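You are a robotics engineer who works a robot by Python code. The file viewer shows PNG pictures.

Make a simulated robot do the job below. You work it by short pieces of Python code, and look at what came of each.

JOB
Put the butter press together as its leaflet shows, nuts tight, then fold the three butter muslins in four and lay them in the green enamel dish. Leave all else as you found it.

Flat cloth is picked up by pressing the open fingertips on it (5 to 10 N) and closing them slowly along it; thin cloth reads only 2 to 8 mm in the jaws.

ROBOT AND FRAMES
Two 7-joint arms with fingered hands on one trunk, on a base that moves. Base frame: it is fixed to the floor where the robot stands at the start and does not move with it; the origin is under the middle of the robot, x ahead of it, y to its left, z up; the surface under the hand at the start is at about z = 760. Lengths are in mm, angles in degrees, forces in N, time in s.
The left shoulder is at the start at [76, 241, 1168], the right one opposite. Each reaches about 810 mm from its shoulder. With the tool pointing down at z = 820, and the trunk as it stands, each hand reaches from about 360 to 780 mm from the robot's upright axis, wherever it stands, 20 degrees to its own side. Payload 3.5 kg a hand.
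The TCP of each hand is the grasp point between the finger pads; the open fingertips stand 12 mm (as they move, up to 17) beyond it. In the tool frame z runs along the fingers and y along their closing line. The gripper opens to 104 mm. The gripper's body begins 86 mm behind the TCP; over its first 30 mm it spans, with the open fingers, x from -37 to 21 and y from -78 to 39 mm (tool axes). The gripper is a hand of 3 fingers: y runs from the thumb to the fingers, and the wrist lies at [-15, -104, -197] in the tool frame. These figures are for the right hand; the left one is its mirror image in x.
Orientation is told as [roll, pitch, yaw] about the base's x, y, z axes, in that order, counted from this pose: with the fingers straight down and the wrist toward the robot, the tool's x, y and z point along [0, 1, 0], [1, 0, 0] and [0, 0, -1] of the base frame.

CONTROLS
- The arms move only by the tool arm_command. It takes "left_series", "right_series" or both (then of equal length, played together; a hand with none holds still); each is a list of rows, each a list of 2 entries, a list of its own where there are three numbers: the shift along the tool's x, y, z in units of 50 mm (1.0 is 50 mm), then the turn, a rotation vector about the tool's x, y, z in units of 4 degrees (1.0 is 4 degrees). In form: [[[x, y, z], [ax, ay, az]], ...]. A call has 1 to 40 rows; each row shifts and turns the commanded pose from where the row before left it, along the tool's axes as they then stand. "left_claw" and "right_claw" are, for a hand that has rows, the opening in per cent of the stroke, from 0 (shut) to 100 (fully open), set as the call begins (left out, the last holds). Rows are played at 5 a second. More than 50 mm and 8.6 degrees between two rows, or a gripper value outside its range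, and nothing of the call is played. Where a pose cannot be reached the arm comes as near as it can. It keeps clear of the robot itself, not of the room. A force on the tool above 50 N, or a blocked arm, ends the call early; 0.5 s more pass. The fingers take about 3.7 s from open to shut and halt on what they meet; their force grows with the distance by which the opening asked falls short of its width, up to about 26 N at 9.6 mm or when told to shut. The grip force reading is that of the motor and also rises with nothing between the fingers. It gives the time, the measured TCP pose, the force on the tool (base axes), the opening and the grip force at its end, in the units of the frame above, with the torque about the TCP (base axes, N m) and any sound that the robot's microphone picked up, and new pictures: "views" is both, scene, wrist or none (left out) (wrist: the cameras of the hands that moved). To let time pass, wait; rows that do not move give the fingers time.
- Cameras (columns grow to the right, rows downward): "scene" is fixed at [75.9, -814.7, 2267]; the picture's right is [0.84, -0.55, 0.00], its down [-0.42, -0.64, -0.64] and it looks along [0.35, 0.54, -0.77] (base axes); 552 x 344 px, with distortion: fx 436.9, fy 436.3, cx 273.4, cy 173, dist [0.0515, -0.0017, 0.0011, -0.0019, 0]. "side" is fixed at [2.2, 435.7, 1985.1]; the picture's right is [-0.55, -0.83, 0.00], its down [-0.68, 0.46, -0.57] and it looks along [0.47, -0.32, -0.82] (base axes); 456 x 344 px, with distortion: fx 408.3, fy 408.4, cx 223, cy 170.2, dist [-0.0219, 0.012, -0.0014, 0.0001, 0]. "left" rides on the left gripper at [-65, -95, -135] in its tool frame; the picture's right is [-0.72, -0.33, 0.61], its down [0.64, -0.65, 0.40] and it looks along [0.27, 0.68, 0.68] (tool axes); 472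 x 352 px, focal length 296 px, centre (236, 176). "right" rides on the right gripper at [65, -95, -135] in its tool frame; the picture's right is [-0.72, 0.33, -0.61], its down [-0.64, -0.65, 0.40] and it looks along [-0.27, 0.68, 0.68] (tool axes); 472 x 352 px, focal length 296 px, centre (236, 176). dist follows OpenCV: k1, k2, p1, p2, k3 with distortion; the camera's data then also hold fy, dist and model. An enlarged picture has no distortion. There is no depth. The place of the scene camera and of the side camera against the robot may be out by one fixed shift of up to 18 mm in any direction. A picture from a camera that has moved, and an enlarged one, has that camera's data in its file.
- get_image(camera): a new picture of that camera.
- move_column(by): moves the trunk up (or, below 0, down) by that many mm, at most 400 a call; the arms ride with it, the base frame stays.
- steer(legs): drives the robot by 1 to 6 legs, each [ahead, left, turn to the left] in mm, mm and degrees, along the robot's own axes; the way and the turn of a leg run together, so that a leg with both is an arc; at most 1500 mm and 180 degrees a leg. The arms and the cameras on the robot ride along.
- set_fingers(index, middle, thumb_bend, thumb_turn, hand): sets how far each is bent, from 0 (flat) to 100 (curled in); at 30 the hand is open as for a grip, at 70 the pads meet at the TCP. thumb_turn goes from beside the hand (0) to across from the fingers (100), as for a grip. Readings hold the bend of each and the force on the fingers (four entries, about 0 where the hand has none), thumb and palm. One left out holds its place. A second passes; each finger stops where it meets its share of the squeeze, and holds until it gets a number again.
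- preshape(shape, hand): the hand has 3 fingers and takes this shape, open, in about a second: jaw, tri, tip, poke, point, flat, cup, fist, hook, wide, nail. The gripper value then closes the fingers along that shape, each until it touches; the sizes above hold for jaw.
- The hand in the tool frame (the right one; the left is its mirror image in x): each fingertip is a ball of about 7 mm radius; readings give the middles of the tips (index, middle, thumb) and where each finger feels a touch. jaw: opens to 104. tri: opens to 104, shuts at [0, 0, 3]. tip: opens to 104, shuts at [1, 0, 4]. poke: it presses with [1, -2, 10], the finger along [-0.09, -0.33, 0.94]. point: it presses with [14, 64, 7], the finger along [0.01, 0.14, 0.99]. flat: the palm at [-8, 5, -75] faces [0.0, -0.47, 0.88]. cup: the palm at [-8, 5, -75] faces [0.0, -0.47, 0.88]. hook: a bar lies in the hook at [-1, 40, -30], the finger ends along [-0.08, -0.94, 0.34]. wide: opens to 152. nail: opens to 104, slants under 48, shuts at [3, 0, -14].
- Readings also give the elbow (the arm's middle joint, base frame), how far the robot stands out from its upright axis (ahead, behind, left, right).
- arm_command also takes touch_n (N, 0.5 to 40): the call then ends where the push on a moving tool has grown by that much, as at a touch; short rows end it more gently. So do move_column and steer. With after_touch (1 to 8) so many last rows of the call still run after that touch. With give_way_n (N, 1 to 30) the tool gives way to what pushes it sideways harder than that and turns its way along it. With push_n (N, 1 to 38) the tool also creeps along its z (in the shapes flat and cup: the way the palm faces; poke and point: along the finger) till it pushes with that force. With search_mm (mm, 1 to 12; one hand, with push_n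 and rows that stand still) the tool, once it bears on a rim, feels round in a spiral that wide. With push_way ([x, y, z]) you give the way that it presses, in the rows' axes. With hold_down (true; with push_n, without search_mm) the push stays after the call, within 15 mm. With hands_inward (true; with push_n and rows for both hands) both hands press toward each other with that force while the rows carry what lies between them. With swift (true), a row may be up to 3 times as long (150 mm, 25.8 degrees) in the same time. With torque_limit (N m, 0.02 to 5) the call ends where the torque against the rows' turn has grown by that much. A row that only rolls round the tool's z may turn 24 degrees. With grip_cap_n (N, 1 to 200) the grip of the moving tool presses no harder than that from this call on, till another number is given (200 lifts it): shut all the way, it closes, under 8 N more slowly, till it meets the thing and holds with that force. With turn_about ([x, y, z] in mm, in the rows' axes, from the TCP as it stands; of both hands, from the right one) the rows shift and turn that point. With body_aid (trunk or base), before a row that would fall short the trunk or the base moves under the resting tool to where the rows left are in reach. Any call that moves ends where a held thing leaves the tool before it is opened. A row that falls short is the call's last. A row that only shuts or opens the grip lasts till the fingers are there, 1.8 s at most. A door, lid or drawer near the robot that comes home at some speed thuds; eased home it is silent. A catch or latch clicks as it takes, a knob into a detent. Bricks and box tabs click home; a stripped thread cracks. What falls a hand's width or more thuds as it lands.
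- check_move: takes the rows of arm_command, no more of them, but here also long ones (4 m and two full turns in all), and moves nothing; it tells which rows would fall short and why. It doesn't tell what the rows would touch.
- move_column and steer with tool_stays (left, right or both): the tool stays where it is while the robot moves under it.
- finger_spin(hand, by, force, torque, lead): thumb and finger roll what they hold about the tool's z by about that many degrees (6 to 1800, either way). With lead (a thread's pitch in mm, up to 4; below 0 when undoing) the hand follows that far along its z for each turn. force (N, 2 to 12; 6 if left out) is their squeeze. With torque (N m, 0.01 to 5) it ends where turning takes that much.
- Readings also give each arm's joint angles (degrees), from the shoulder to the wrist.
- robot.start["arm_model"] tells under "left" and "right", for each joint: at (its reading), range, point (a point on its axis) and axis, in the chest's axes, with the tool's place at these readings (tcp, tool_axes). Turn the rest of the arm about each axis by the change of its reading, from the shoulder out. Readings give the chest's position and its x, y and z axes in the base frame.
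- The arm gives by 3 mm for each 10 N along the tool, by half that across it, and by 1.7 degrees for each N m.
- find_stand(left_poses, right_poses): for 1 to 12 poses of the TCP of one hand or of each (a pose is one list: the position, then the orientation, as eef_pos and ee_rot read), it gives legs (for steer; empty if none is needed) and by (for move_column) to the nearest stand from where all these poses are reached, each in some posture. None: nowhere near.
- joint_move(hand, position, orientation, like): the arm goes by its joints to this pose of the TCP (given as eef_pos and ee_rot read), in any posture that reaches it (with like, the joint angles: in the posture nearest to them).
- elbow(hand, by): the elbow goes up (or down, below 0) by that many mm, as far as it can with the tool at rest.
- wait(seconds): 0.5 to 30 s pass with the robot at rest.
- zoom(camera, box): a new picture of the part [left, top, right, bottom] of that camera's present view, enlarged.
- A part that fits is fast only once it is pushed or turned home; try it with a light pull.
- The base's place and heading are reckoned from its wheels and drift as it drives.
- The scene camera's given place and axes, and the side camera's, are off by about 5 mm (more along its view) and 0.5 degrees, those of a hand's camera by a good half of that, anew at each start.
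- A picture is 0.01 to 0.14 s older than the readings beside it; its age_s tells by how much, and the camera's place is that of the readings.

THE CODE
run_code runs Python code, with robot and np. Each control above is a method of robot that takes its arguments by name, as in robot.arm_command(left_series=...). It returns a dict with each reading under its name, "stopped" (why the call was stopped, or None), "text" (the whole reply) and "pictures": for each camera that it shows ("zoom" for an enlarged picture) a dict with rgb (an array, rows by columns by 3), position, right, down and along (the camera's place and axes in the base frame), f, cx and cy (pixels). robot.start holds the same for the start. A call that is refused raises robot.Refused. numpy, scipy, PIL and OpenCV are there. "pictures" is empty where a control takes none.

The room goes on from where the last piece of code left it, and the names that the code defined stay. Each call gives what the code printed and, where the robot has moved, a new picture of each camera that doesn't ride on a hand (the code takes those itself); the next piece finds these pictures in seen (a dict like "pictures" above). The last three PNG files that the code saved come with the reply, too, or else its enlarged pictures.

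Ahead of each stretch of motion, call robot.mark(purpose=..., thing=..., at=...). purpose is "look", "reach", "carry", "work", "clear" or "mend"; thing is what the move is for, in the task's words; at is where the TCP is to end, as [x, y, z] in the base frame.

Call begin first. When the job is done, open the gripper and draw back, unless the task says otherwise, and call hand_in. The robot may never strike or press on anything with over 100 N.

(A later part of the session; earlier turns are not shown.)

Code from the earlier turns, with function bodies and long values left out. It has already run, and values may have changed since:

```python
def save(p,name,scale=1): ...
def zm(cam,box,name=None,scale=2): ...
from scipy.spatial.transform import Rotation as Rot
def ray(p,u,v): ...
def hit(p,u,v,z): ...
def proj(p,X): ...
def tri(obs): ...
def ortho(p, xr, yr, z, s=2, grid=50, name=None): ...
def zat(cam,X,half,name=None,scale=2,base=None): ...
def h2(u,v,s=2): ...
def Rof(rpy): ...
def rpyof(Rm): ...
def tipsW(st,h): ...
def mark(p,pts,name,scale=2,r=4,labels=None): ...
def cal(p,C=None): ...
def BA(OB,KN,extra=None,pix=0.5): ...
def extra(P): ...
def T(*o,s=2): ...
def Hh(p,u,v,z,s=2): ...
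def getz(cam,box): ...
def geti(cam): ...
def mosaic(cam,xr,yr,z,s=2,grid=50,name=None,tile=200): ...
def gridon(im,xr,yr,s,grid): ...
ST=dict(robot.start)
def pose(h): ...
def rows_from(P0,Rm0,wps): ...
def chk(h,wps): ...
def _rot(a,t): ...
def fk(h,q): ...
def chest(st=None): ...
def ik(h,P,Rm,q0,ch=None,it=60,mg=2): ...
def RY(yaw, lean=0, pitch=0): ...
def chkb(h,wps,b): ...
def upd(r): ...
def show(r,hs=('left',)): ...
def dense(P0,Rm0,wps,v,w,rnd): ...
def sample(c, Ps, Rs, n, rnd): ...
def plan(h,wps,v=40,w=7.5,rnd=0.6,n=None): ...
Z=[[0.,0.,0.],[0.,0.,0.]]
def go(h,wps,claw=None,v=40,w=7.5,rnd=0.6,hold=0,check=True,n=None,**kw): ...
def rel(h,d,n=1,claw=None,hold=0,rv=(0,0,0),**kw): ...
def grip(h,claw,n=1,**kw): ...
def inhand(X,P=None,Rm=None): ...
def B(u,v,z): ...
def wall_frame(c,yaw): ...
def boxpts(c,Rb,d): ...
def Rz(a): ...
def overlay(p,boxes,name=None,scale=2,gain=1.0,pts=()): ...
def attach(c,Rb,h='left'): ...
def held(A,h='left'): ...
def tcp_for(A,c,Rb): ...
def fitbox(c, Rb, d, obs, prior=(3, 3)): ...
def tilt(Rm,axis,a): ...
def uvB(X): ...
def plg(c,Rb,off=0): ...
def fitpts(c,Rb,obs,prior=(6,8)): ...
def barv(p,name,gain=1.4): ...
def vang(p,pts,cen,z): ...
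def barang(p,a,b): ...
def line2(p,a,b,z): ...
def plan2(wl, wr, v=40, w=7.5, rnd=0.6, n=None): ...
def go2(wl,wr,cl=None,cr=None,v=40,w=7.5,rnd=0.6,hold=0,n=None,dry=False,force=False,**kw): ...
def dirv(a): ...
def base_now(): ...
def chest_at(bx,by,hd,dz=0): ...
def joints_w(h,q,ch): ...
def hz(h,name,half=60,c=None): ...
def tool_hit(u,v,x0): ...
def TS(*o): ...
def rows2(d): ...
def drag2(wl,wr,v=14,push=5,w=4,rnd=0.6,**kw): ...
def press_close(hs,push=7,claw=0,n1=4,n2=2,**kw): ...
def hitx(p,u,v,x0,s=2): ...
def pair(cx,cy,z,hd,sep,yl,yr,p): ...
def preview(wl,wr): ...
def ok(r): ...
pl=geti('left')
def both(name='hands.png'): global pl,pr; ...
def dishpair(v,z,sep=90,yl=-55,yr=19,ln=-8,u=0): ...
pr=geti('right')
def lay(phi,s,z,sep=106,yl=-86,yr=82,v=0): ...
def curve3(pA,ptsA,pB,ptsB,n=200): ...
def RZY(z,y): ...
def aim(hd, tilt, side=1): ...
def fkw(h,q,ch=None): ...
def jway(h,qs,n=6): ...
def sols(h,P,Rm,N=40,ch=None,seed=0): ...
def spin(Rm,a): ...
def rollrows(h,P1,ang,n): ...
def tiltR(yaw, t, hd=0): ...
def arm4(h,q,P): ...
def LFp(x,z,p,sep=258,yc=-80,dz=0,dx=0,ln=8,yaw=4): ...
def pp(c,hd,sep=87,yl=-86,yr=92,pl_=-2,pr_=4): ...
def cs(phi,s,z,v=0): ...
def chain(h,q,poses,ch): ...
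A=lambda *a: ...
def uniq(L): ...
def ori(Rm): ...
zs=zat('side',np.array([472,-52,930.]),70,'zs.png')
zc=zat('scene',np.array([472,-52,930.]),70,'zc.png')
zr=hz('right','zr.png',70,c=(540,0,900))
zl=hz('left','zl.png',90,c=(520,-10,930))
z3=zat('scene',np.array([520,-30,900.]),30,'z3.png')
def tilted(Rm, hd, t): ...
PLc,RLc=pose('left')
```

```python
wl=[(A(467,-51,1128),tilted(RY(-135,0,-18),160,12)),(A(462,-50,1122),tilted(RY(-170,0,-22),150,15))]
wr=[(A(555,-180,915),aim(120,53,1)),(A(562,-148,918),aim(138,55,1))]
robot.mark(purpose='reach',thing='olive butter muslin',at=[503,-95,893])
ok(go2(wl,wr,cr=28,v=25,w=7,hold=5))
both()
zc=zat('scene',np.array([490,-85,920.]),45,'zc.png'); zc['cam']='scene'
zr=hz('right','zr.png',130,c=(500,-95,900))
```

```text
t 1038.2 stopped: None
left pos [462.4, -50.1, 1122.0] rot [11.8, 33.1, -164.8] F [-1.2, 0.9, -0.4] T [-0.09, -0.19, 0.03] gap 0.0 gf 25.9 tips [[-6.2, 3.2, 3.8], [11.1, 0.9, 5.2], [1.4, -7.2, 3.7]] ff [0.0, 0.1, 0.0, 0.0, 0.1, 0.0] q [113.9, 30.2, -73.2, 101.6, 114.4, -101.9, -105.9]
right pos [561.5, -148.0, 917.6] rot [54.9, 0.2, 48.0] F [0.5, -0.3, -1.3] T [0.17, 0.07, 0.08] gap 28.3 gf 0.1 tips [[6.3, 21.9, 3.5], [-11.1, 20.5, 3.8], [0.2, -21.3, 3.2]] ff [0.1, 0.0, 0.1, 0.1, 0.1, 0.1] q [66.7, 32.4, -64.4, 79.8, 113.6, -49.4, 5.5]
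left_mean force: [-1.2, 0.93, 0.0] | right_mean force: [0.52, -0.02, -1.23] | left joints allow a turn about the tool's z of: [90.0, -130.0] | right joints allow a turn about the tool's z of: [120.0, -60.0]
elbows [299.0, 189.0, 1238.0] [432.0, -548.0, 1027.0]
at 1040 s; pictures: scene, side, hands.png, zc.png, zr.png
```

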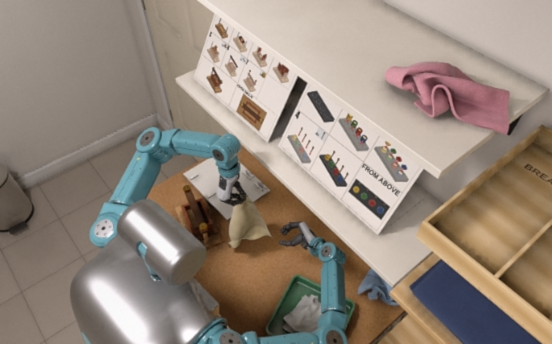

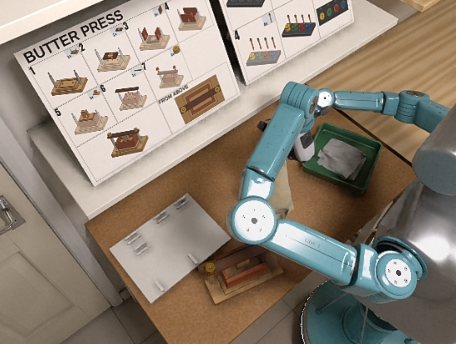

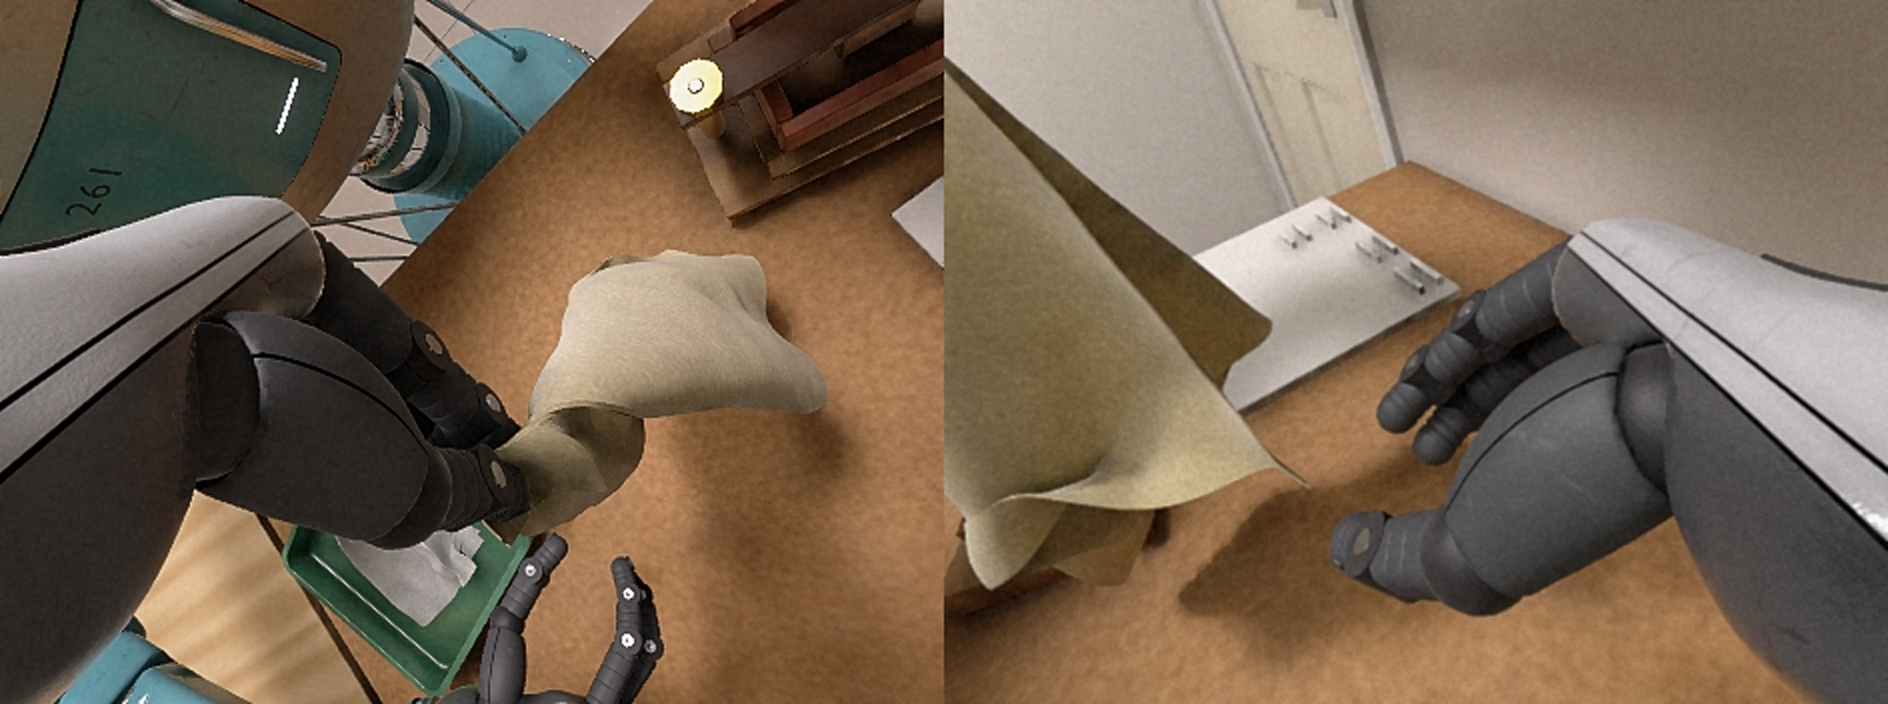

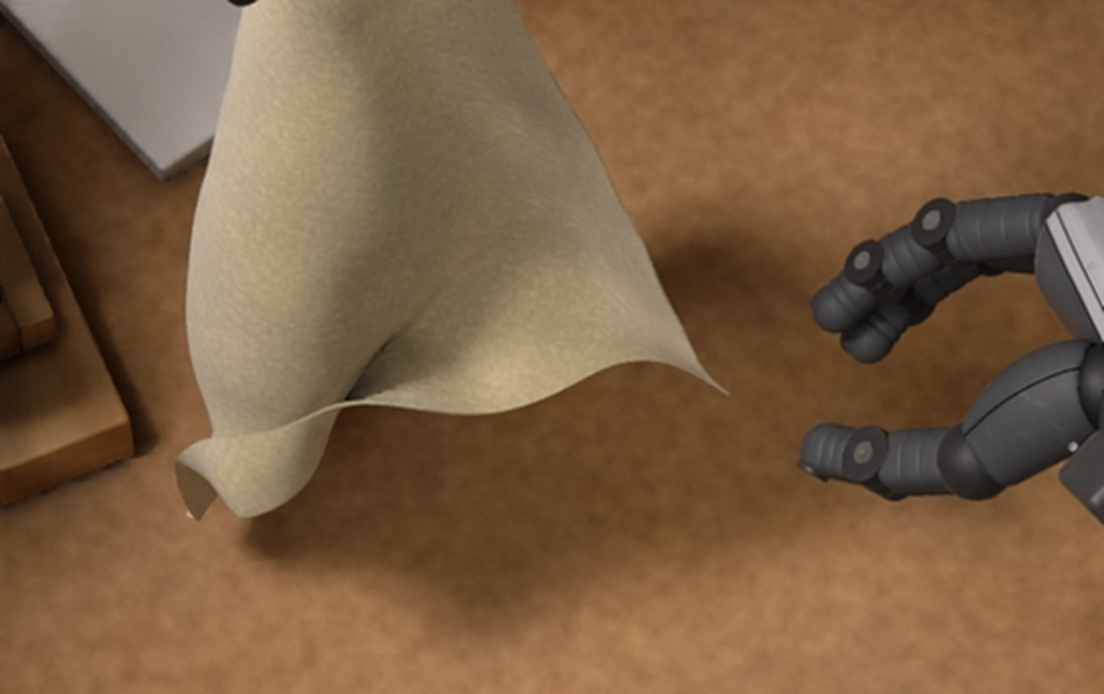

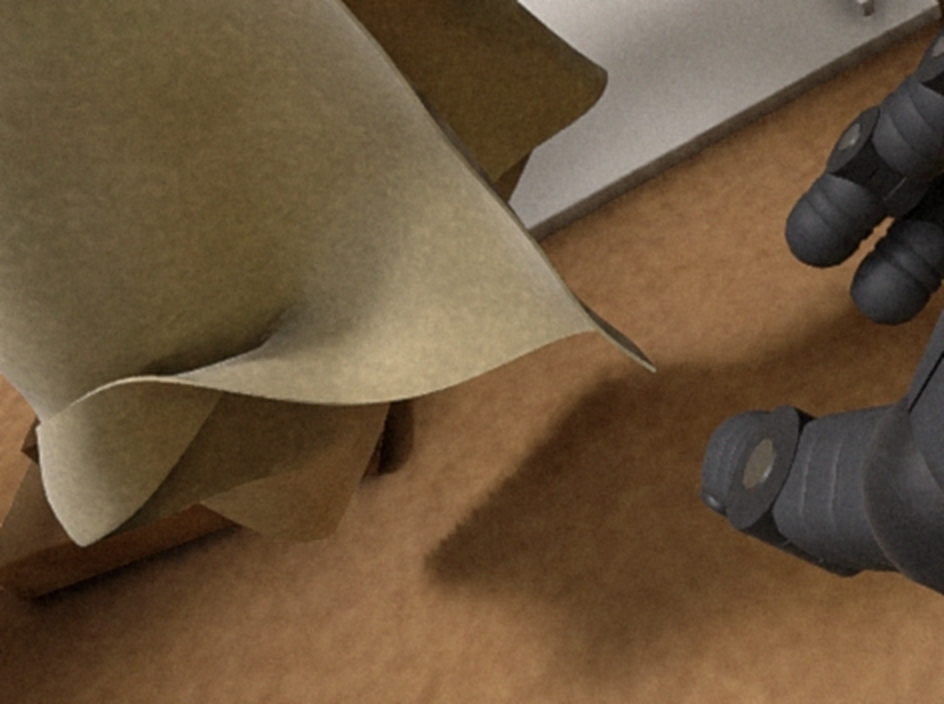

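```python
print('K',TS((zc,729,394),(zr,656,371)))
print('lower'); curve3(zr,[(620,350),(590,332),(540,345),(480,372),(400,400),(300,401),(200,386)],zc,[(729,394),(700,377),(670,364),(640,361),(600,372),(550,397),(490,413),(420,411),(350,400)])
print('upper'); curve3(zr,[(620,335),(575,297),(530,238),(480,178),(400,75)],zc,[(729,394),(705,372),(680,325),(650,262),(615,195),(580,125),(515,0)])
for nm,p in (('scene',zc),('right',zr)): 
    d=A(520,-115,895)-np.array(p['position']); print(nm,(d/np.linalg.norm(d)).round(2))
zs=zat('side',np.array([515,-110,900.]),40,'zs.png'); zs['cam']='side'
```

```text
K (array([ 534.6, -128.6,  906.2]), array([0.1, 0.1]))
lower
(620, 350) -> [707. 381.] [ 530.3 -123.3  909.9] 0.0
(590, 332) -> [683. 370.] [ 526.3 -117.2  911.3] 0.0
(540, 345) -> [606. 370.] [512.5 -96.7 895.3] 0.0
(480, 372) -> [565. 390.] [499.2 -95.  894.2] 0.0
(400, 400) -> [500. 410.] [480.8 -88.9 891.1] 0.0
(300, 401) -> [421. 411.] [460.5 -77.8 893.4] 0.2
(200, 386) -> [443. 412.] [458.1 -96.1 921.4] 0.0
upper
(620, 335) -> [704. 371.] [ 531.3 -120.6  910.7] 0.1
(575, 297) -> [696. 355.] [ 527.9 -121.4  924. ] 0.1
(530, 238) -> [679. 323.] [ 525.7 -115.9  935.8] 0.0
(480, 178) -> [665. 294.] [ 523.3 -112.7  948.9] 0.0
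(400, 75) -> [641. 245.] [ 519.9 -105.7  968.3] 0.0
scene [ 0.3  0.4 -0.9]
right [-0.1  0.7 -0.7]
at 1040 s; pictures: zs.png
```

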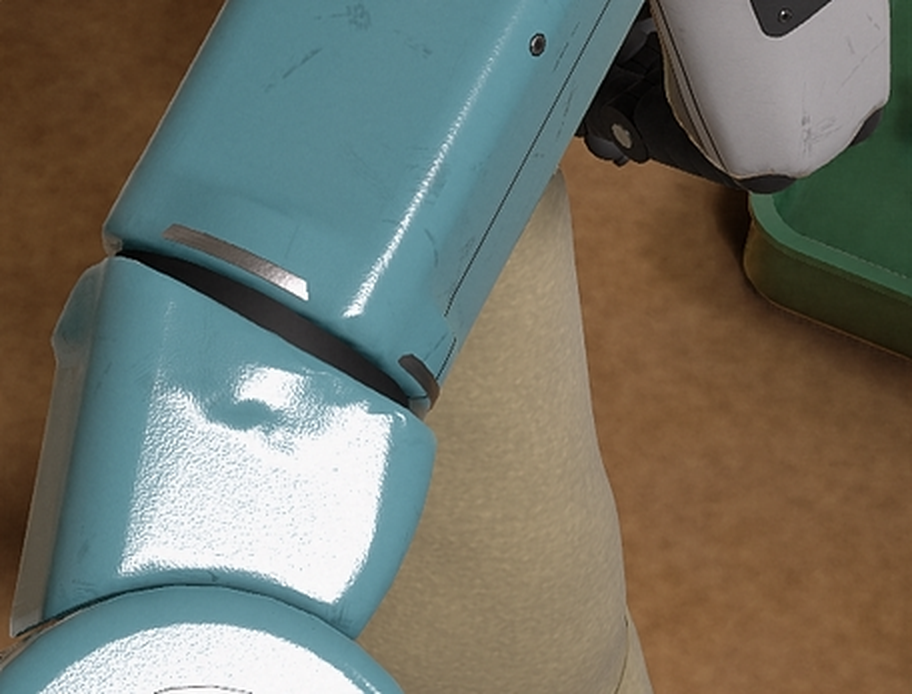

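```python
Rm=aim(128,65,1); P=A(522.8,-112.3,915)-Rm[:,2]*4
wr=[(P-Rm[:,2]*28,Rm),(P,Rm)]
preview(None,wr)
ok(go('right',wr,v=14,hold=1))
zc=zat('scene',np.array([520,-110,920.]),28,'zc.png'); zc['cam']='scene'
zr=hz('right','zr.png',80)
```

```text
right [ 541. -135.  929.] [ 60.  37. -64.  92. 112. -34.  17.] 0.0 0.0 [[412.0, -574.0, 1009.0], [572.0, -345.0, 998.0]]
right [ 525. -115.  917.] [ 60.  35. -67.  93. 108. -31.  20.] 0.0 0.0 [[412.0, -565.0, 1004.0], [557.0, -325.0, 986.0]]
t 1041.3 stopped: None
right pos [525.1, -114.8, 916.8] rot [65.0, 0.1, 38.2] F [0.6, -0.8, -0.8] T [0.13, 0.04, 0.12] gap 28.3 gf 0.1 tips [[6.3, 21.9, 3.5], [-11.1, 20.5, 3.8], [0.2, -21.3, 3.2]] ff [0.1, 0.1, 0.0, 0.1, 0.1, 0.0] q [60.7, 35.0, -68.1, 92.2, 109.8, -30.4, 19.3]
right joints allow a turn about the tool's z of: [140.0, -80.0]
at 1041 s; pictures: scene, side, zc.png, zr.png
```

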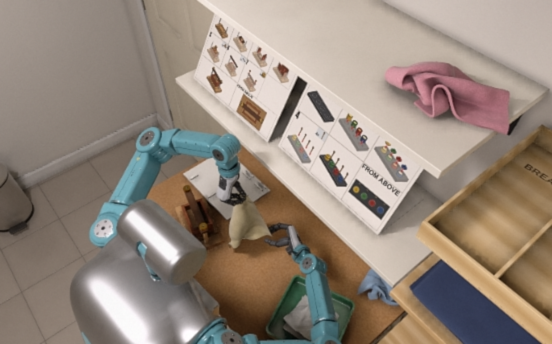

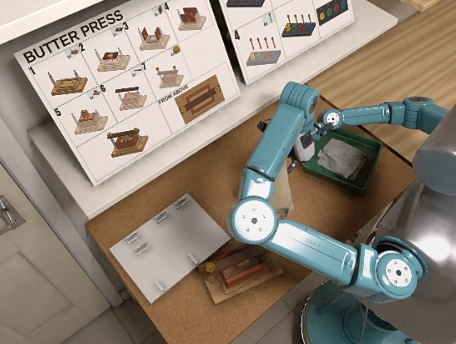

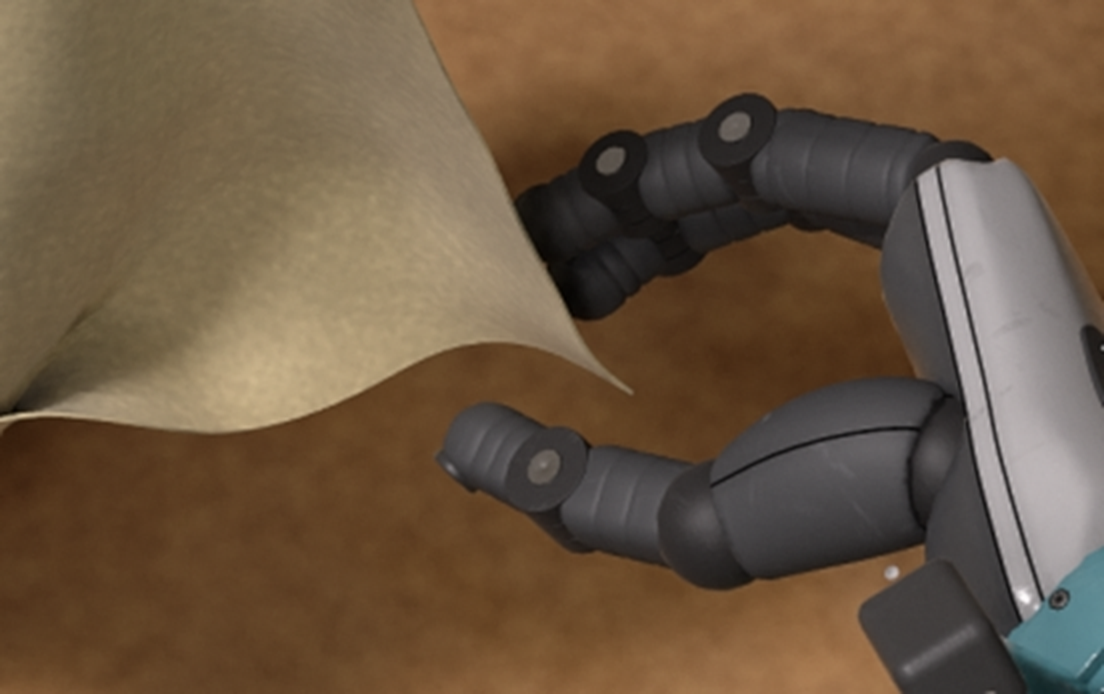

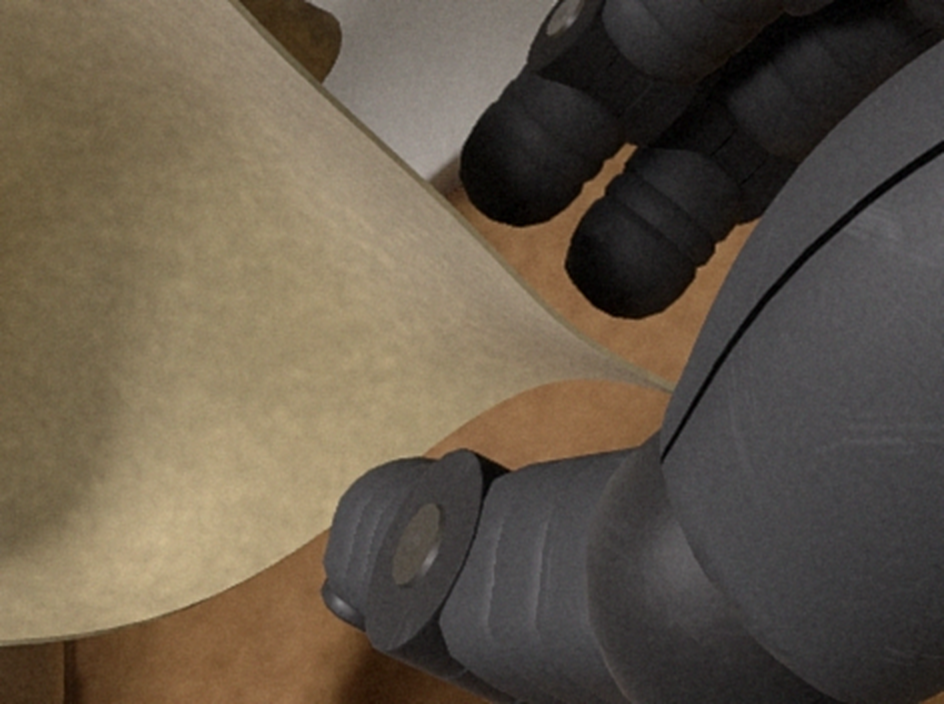

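```python
r=upd(robot.arm_command(right_series=[Z]*3,right_claw=0)); show(r,('right',))
zr=hz('right','zr.png',80)
wr=[(A(520,-150,1010),aim(122,42,1)),(A(500,-195,1150),RY(20,-5,12))]
Pl,Rl=pose('left')
wl=[(A(465,-25,1122),Rl),(A(470,10,1120),tilted(RY(-160,0,-20),150,15))]
preview(wl,wr)
robot.mark(purpose='carry',thing='olive butter muslin',at=[500,-195,1150])
ok(go2(wl,wr,v=30,w=7,hold=2))
both()
zc=zat('scene',np.array([490,-90,980.]),80,'zc.png'); zc['cam']='scene'
```

```text
t 1044.1 stopped: None
right pos [525.3, -114.9, 917.3] rot [65.1, 0.1, 38.3] F [0.8, -0.4, 0.4] T [0.19, 0.08, 0.2] gap 0.0 gf 25.7 tips [[6.4, 1.5, 4.1], [-6.5, 6.6, 5.1], [-1.4, -3.8, 2.7]] ff [0.0, 0.0, 0.0, 0.0, 0.1, 0.0] q [60.8, 35.0, -68.0, 92.2, 109.9, -30.4, 19.2]
left_mean force: [-1.93, 0.54, -0.25] | right_mean force: [0.8, -0.68, -0.45] | right joints allow a turn about the tool's z of: [140.0, -80.0]
left [ 465.  -25. 1122.] [ 113.   34.  -73.  101.  114. -103. -109.] 0.0 0.0 [[289.0, 204.0, 1234.0], [439.0, -6.0, 1343.0]]
left [ 470.   10. 1120.] [ 113.   38.  -73.   98.  116. -104. -106.] 0.0 0.0 [[275.0, 219.0, 1228.0], [454.0, 35.0, 1342.0]]
right [ 520. -150. 1010.] [ 92.  45. -84. 115.  74. -40.  70.] 0.0 0.0 [[443.0, -599.0, 1134.0], [507.0, -327.0, 1147.0]]
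right [ 500. -195. 1150.] [125.  32. -81. 125.  71. -89.  89.] 0.1 0.0 [[441.0, -542.0, 1281.0], [376.0, -272.0, 1319.0]]
t 1048.1 stopped: None
left pos [469.7, 10.0, 1120.8] rot [13.3, 29.2, -154.1] F [-1.1, -2.7, 0.8] T [-0.05, -0.2, -0.01] gap 0.0 gf 26.0 tips [[-6.2, 3.2, 3.8], [11.1, 0.9, 5.2], [1.4, -7.2, 3.7]] ff [0.1, 0.0, 0.0, 0.1, 0.1, 0.0] q [113.2, 37.8, -74.0, 97.9, 115.9, -103.3, -106.0]
right pos [498.9, -194.3, 1149.2] rot [5.3, -12.0, 18.6] F [-0.3, 3.6, -1.0] T [0.02, -0.04, -0.05] gap 0.0 gf 26.3 tips [[6.3, -1.7, 2.3], [-5.6, 6.7, 5.8], [-4.9, -2.5, 2.0]] ff [0.1, 0.1, 0.0, 0.1, 0.1, 0.1] q [121.4, 31.2, -78.0, 125.4, 70.0, -92.1, 89.0]
left_mean force: [-1.31, -2.24, 1.17] | right_mean force: [-0.19, 3.32, -0.79] | left joints allow a turn about the tool's z of: [90.0, -140.0] | right joints allow a turn about the tool's z of: [130.0, -230.0]
elbows [274.0, 220.0, 1230.0] [447.0, -537.0, 1269.0]
at 1050 s; pictures: scene, side, zr.png, hands.png, zc.png
```

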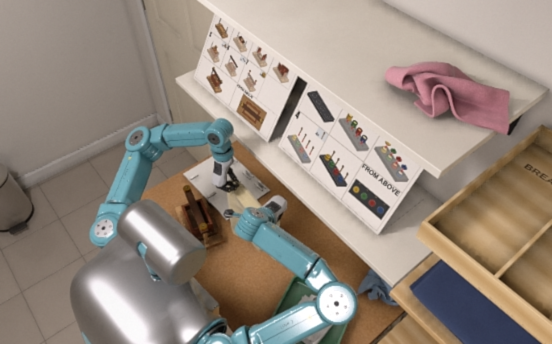

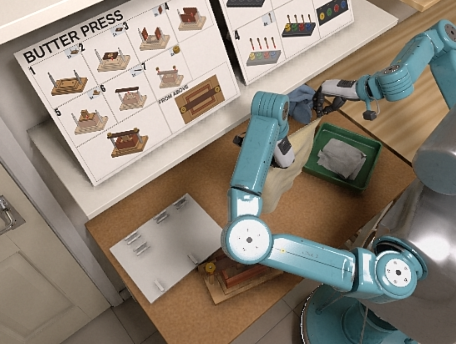

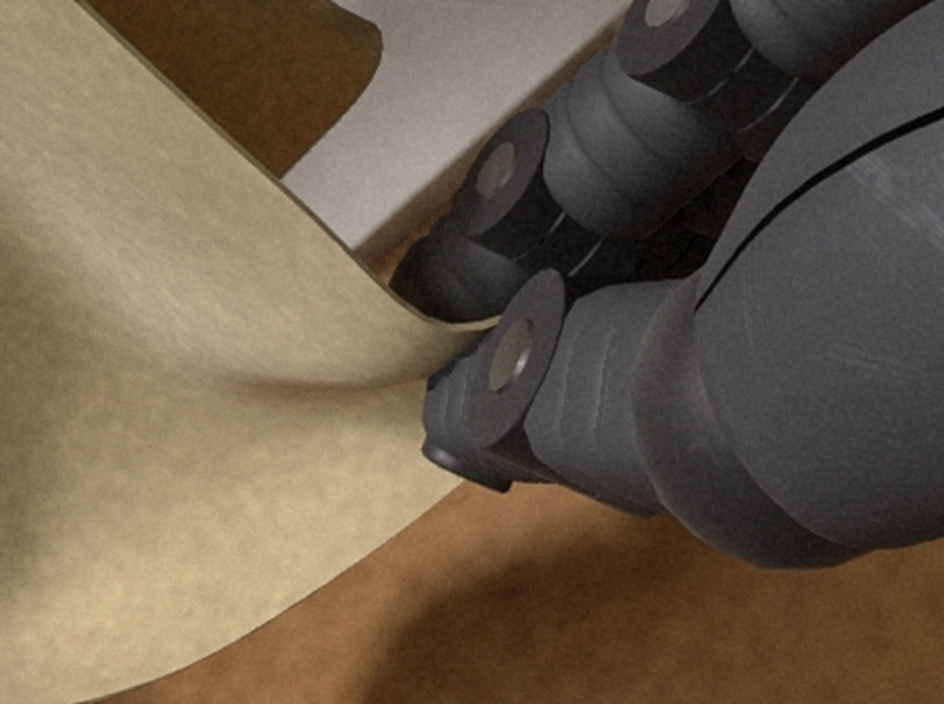

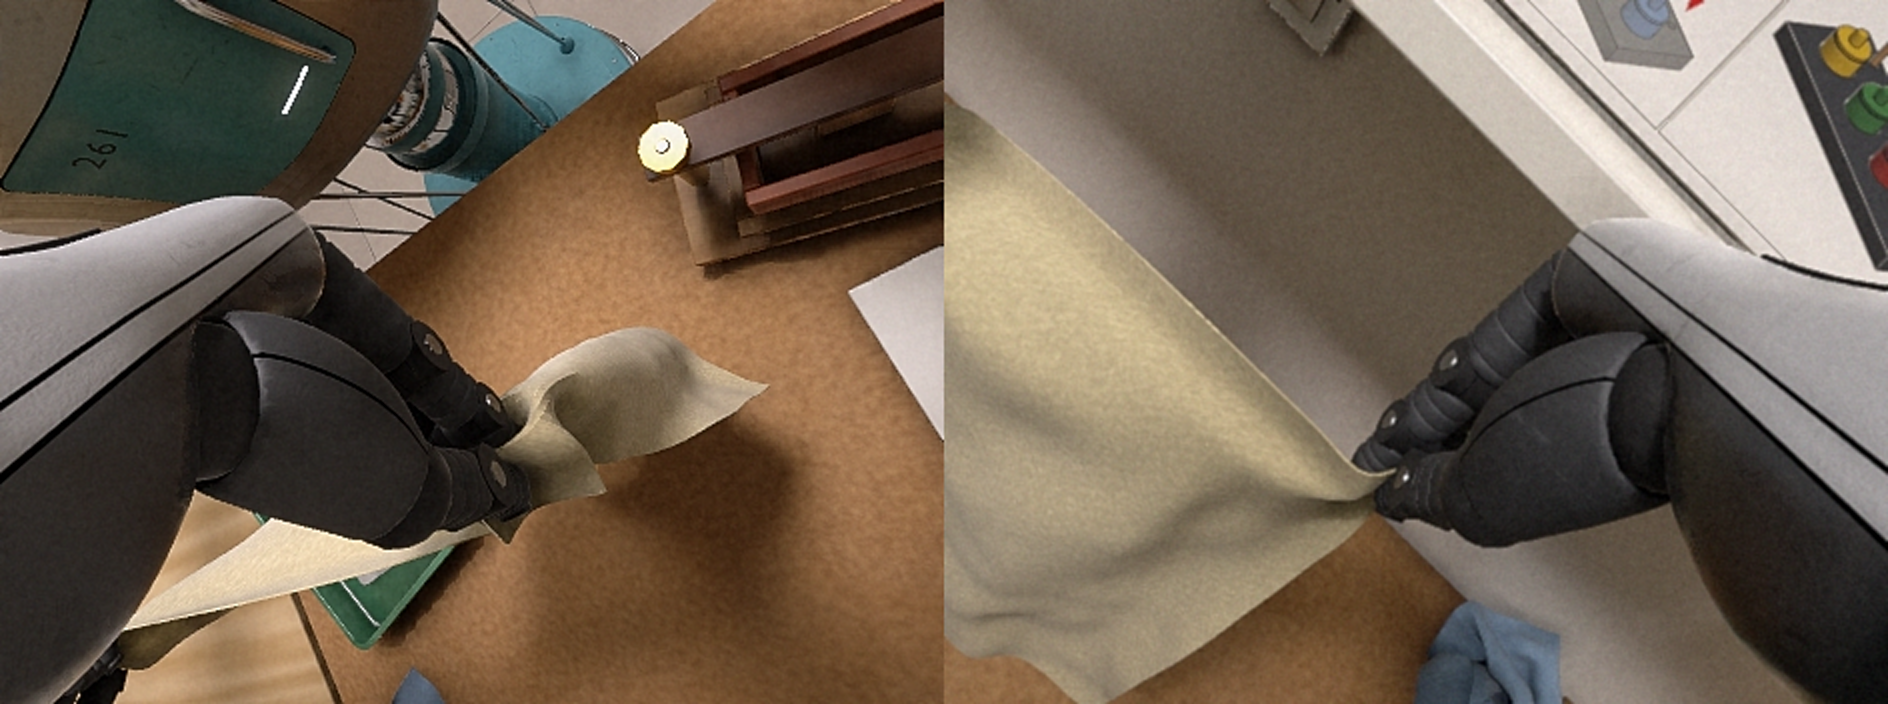

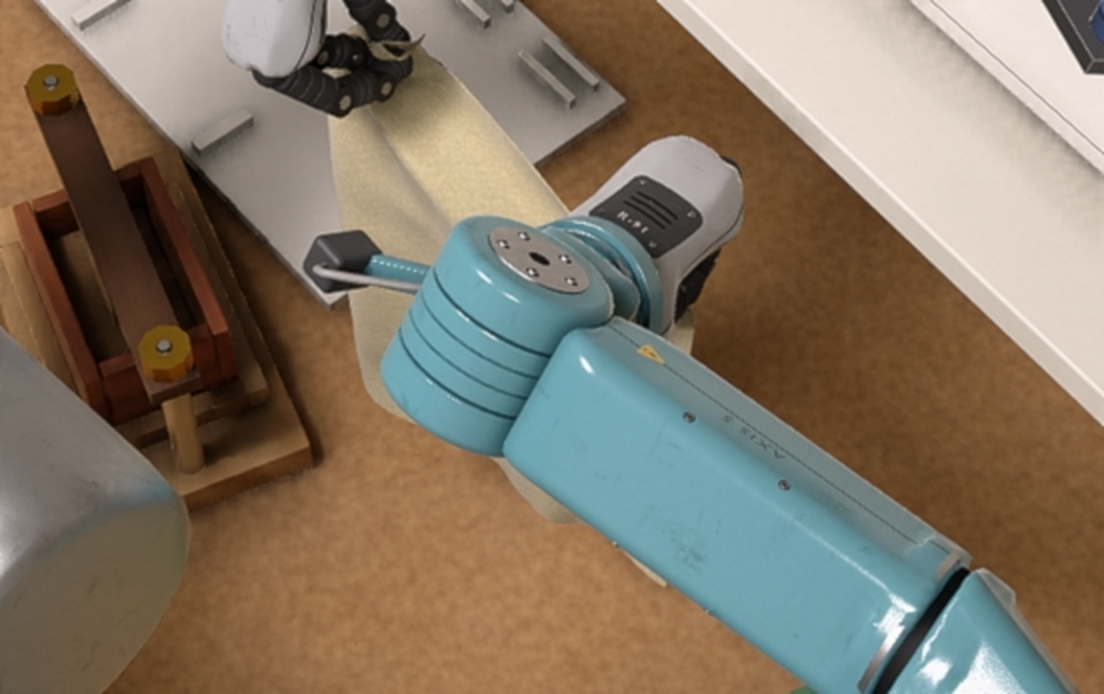

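```python
robot.mark(purpose='clear',thing='olive butter muslin',at=[470,40,1120])
r=upd(robot.arm_command(left_series=[Z],left_claw=35)); show(r,('left','right'))
both()
```

```text
t 1051.0 stopped: None
left pos [469.7, 10.6, 1120.6] rot [13.1, 29.3, -154.2] F [-1.6, 0.6, 0.2] T [-0.05, -0.26, 0.03] gap 37.3 gf 0.1 tips [[-5.9, 24.6, 4.0], [10.3, 26.0, 3.6], [0.3, -26.3, 3.4]] ff [0.0, 0.0, 0.0, 0.0, 0.1, 0.0] q [113.2, 37.8, -74.1, 98.0, 115.8, -103.3, -106.0]
right pos [499.2, -194.8, 1149.0] rot [5.4, -11.9, 18.7] F [0.0, 0.4, -0.4] T [-0.01, 0.0, 0.01] gap 0.0 gf 25.4 tips [[6.3, -1.7, 2.3], [-5.6, 6.7, 5.8], [-4.9, -2.5, 2.0]] ff [0.0, 0.1, 0.0, 0.0, 0.0, 0.0] q [121.3, 31.4, -78.0, 125.4, 70.0, -91.9, 88.9]
left_mean force: [-1.22, -0.76, 0.48] | right_mean force: [0.02, 1.61, -0.56] | left joints allow a turn about the tool's z of: [90.0, -140.0]
at 1052 s; pictures: scene, side, hands.png
```

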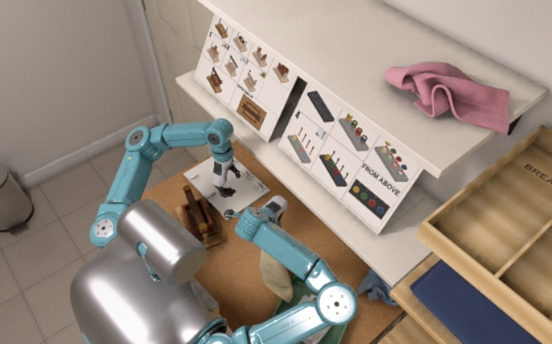

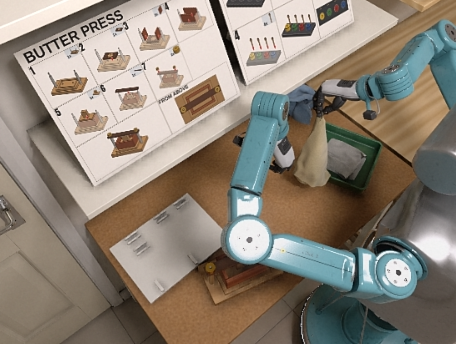

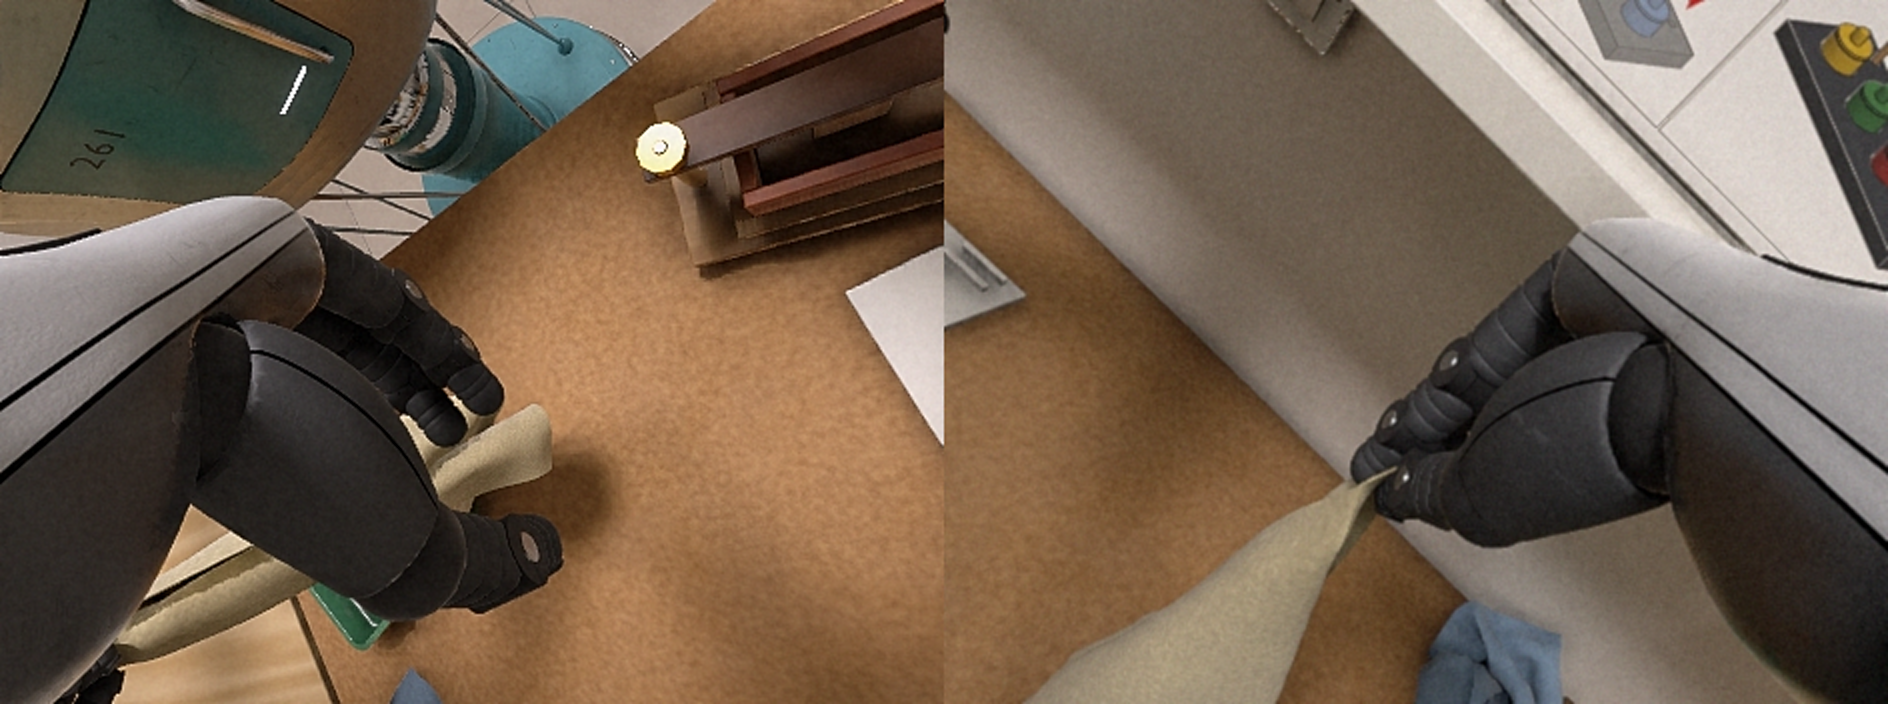

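```python
zs=zat('side',np.array([495,-190,930.]),50,'zs.png'); zs['cam']='side'
zc=zat('scene',np.array([495,-190,900.]),55,'zc.png'); zc['cam']='scene'
zl=hz('left','zl.png',120,c=(495,-180,900))
```

```text
at 1054 s; pictures: zs.png, zc.png, zl.png
```

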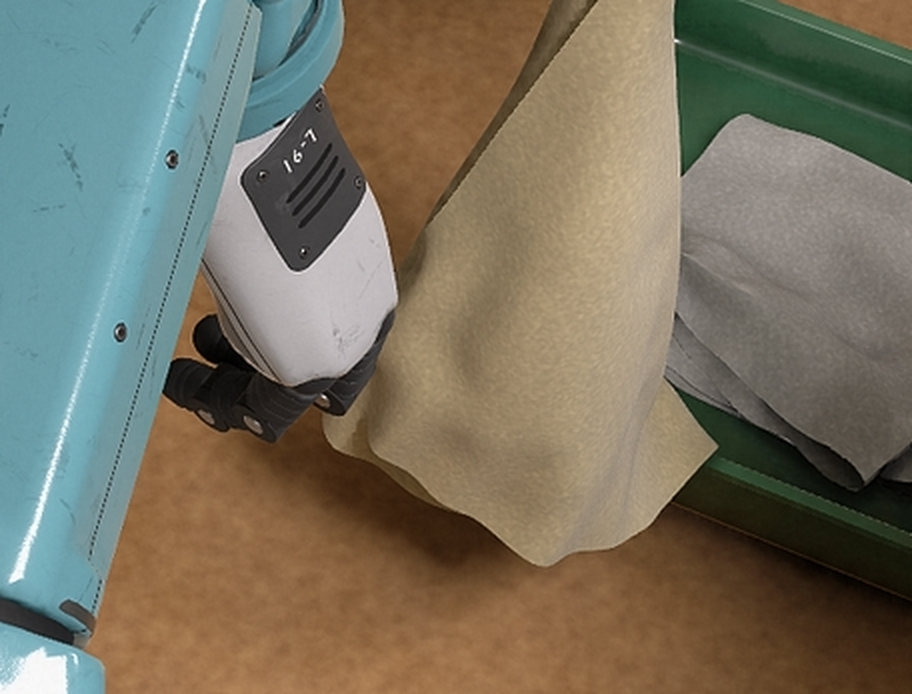

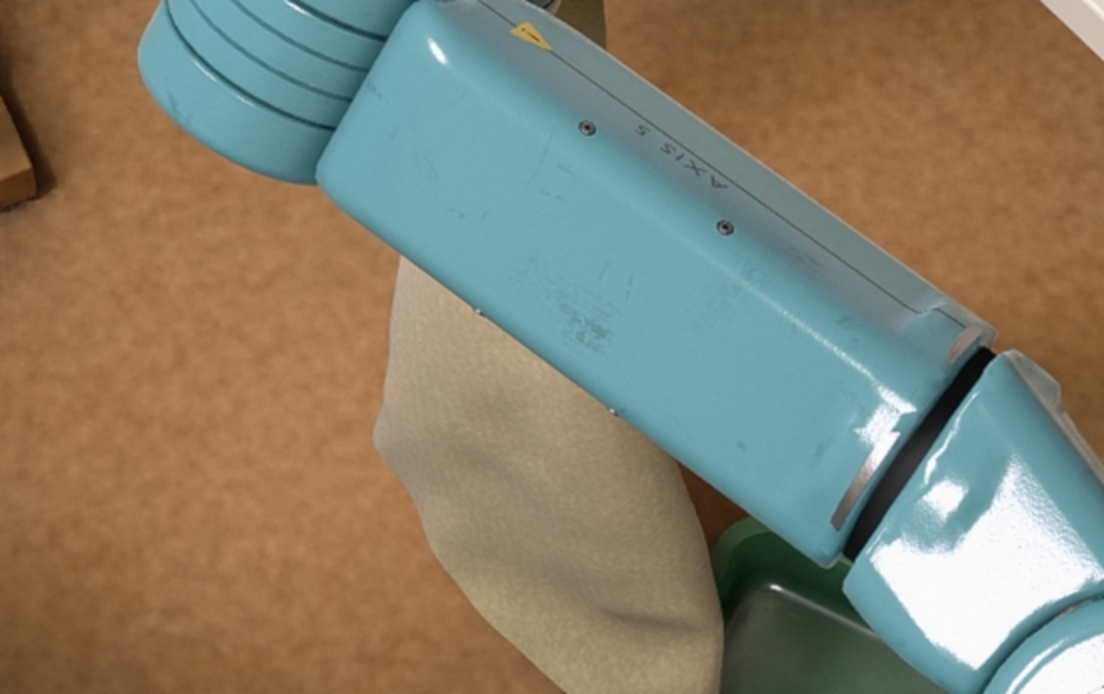

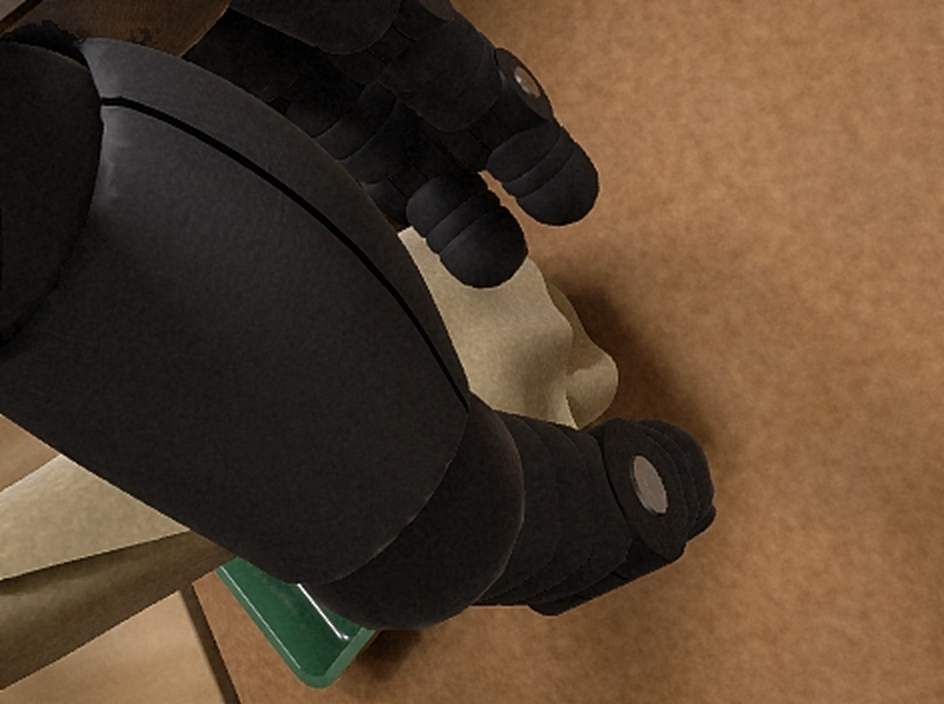

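```python
wl=[(A(475,20,1075),RY(-110,-10,-10)),(A(495,12,1005),RY(-55,18,0)),(A(525,-30,940),aim(-100,55,-1))]
chain('left',ST['left_joint angles'],wl,chest())
robot.mark(purpose='reach',thing='olive butter muslin',at=[525,-130,890])
ok(go('left',wl,claw=28,v=30,w=8.3,hold=1))
both()
zs=zat('side',np.array([505,-170,930.]),50,'zs.png'); zs['cam']='side'
zl=hz('left','zl.png',130,c=(515,-160,890))
```

```text
l [ 475.   20. 1075.] [108.  44. -78.  95. 120. -88. -69.] err 0 0 elb [257.0, 242.0, 1201.0] wr [478.0, 92.0, 1287.0]
l [ 495.   12. 1005.] [100.  48. -86.  91. 121. -68. -24.] err 0 0 elb [243.0, 256.0, 1165.0] wr [497.0, 141.0, 1188.0]
l [525. -30. 940.] [ 81.  55. -87.  97. 131. -30.   5.] err 0 0 elb [204.0, 272.0, 1100.0] wr [452.0, 156.0, 1041.0]
t 1059.4 stopped: None
left pos [524.9, -30.4, 939.7] rot [-54.9, 0.2, -9.8] F [-1.2, -0.5, -1.2] T [-0.08, -0.14, 0.22] gap 29.5 gf 0.1 tips [[-5.2, 20.7, 3.8], [10.9, 21.2, 4.4], [-0.6, -22.5, 3.3]] ff [0.1, 0.0, 0.0, 0.1, 0.1, 0.1] q [81.4, 54.6, -87.8, 97.5, 130.3, -29.5, 6.1]
left joints allow a turn about the tool's z of: [90.0, -150.0] | the left wrist leant on something, up to 32 N
at 1060 s; pictures: scene, side, hands.png, zs.png, zl.png
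```

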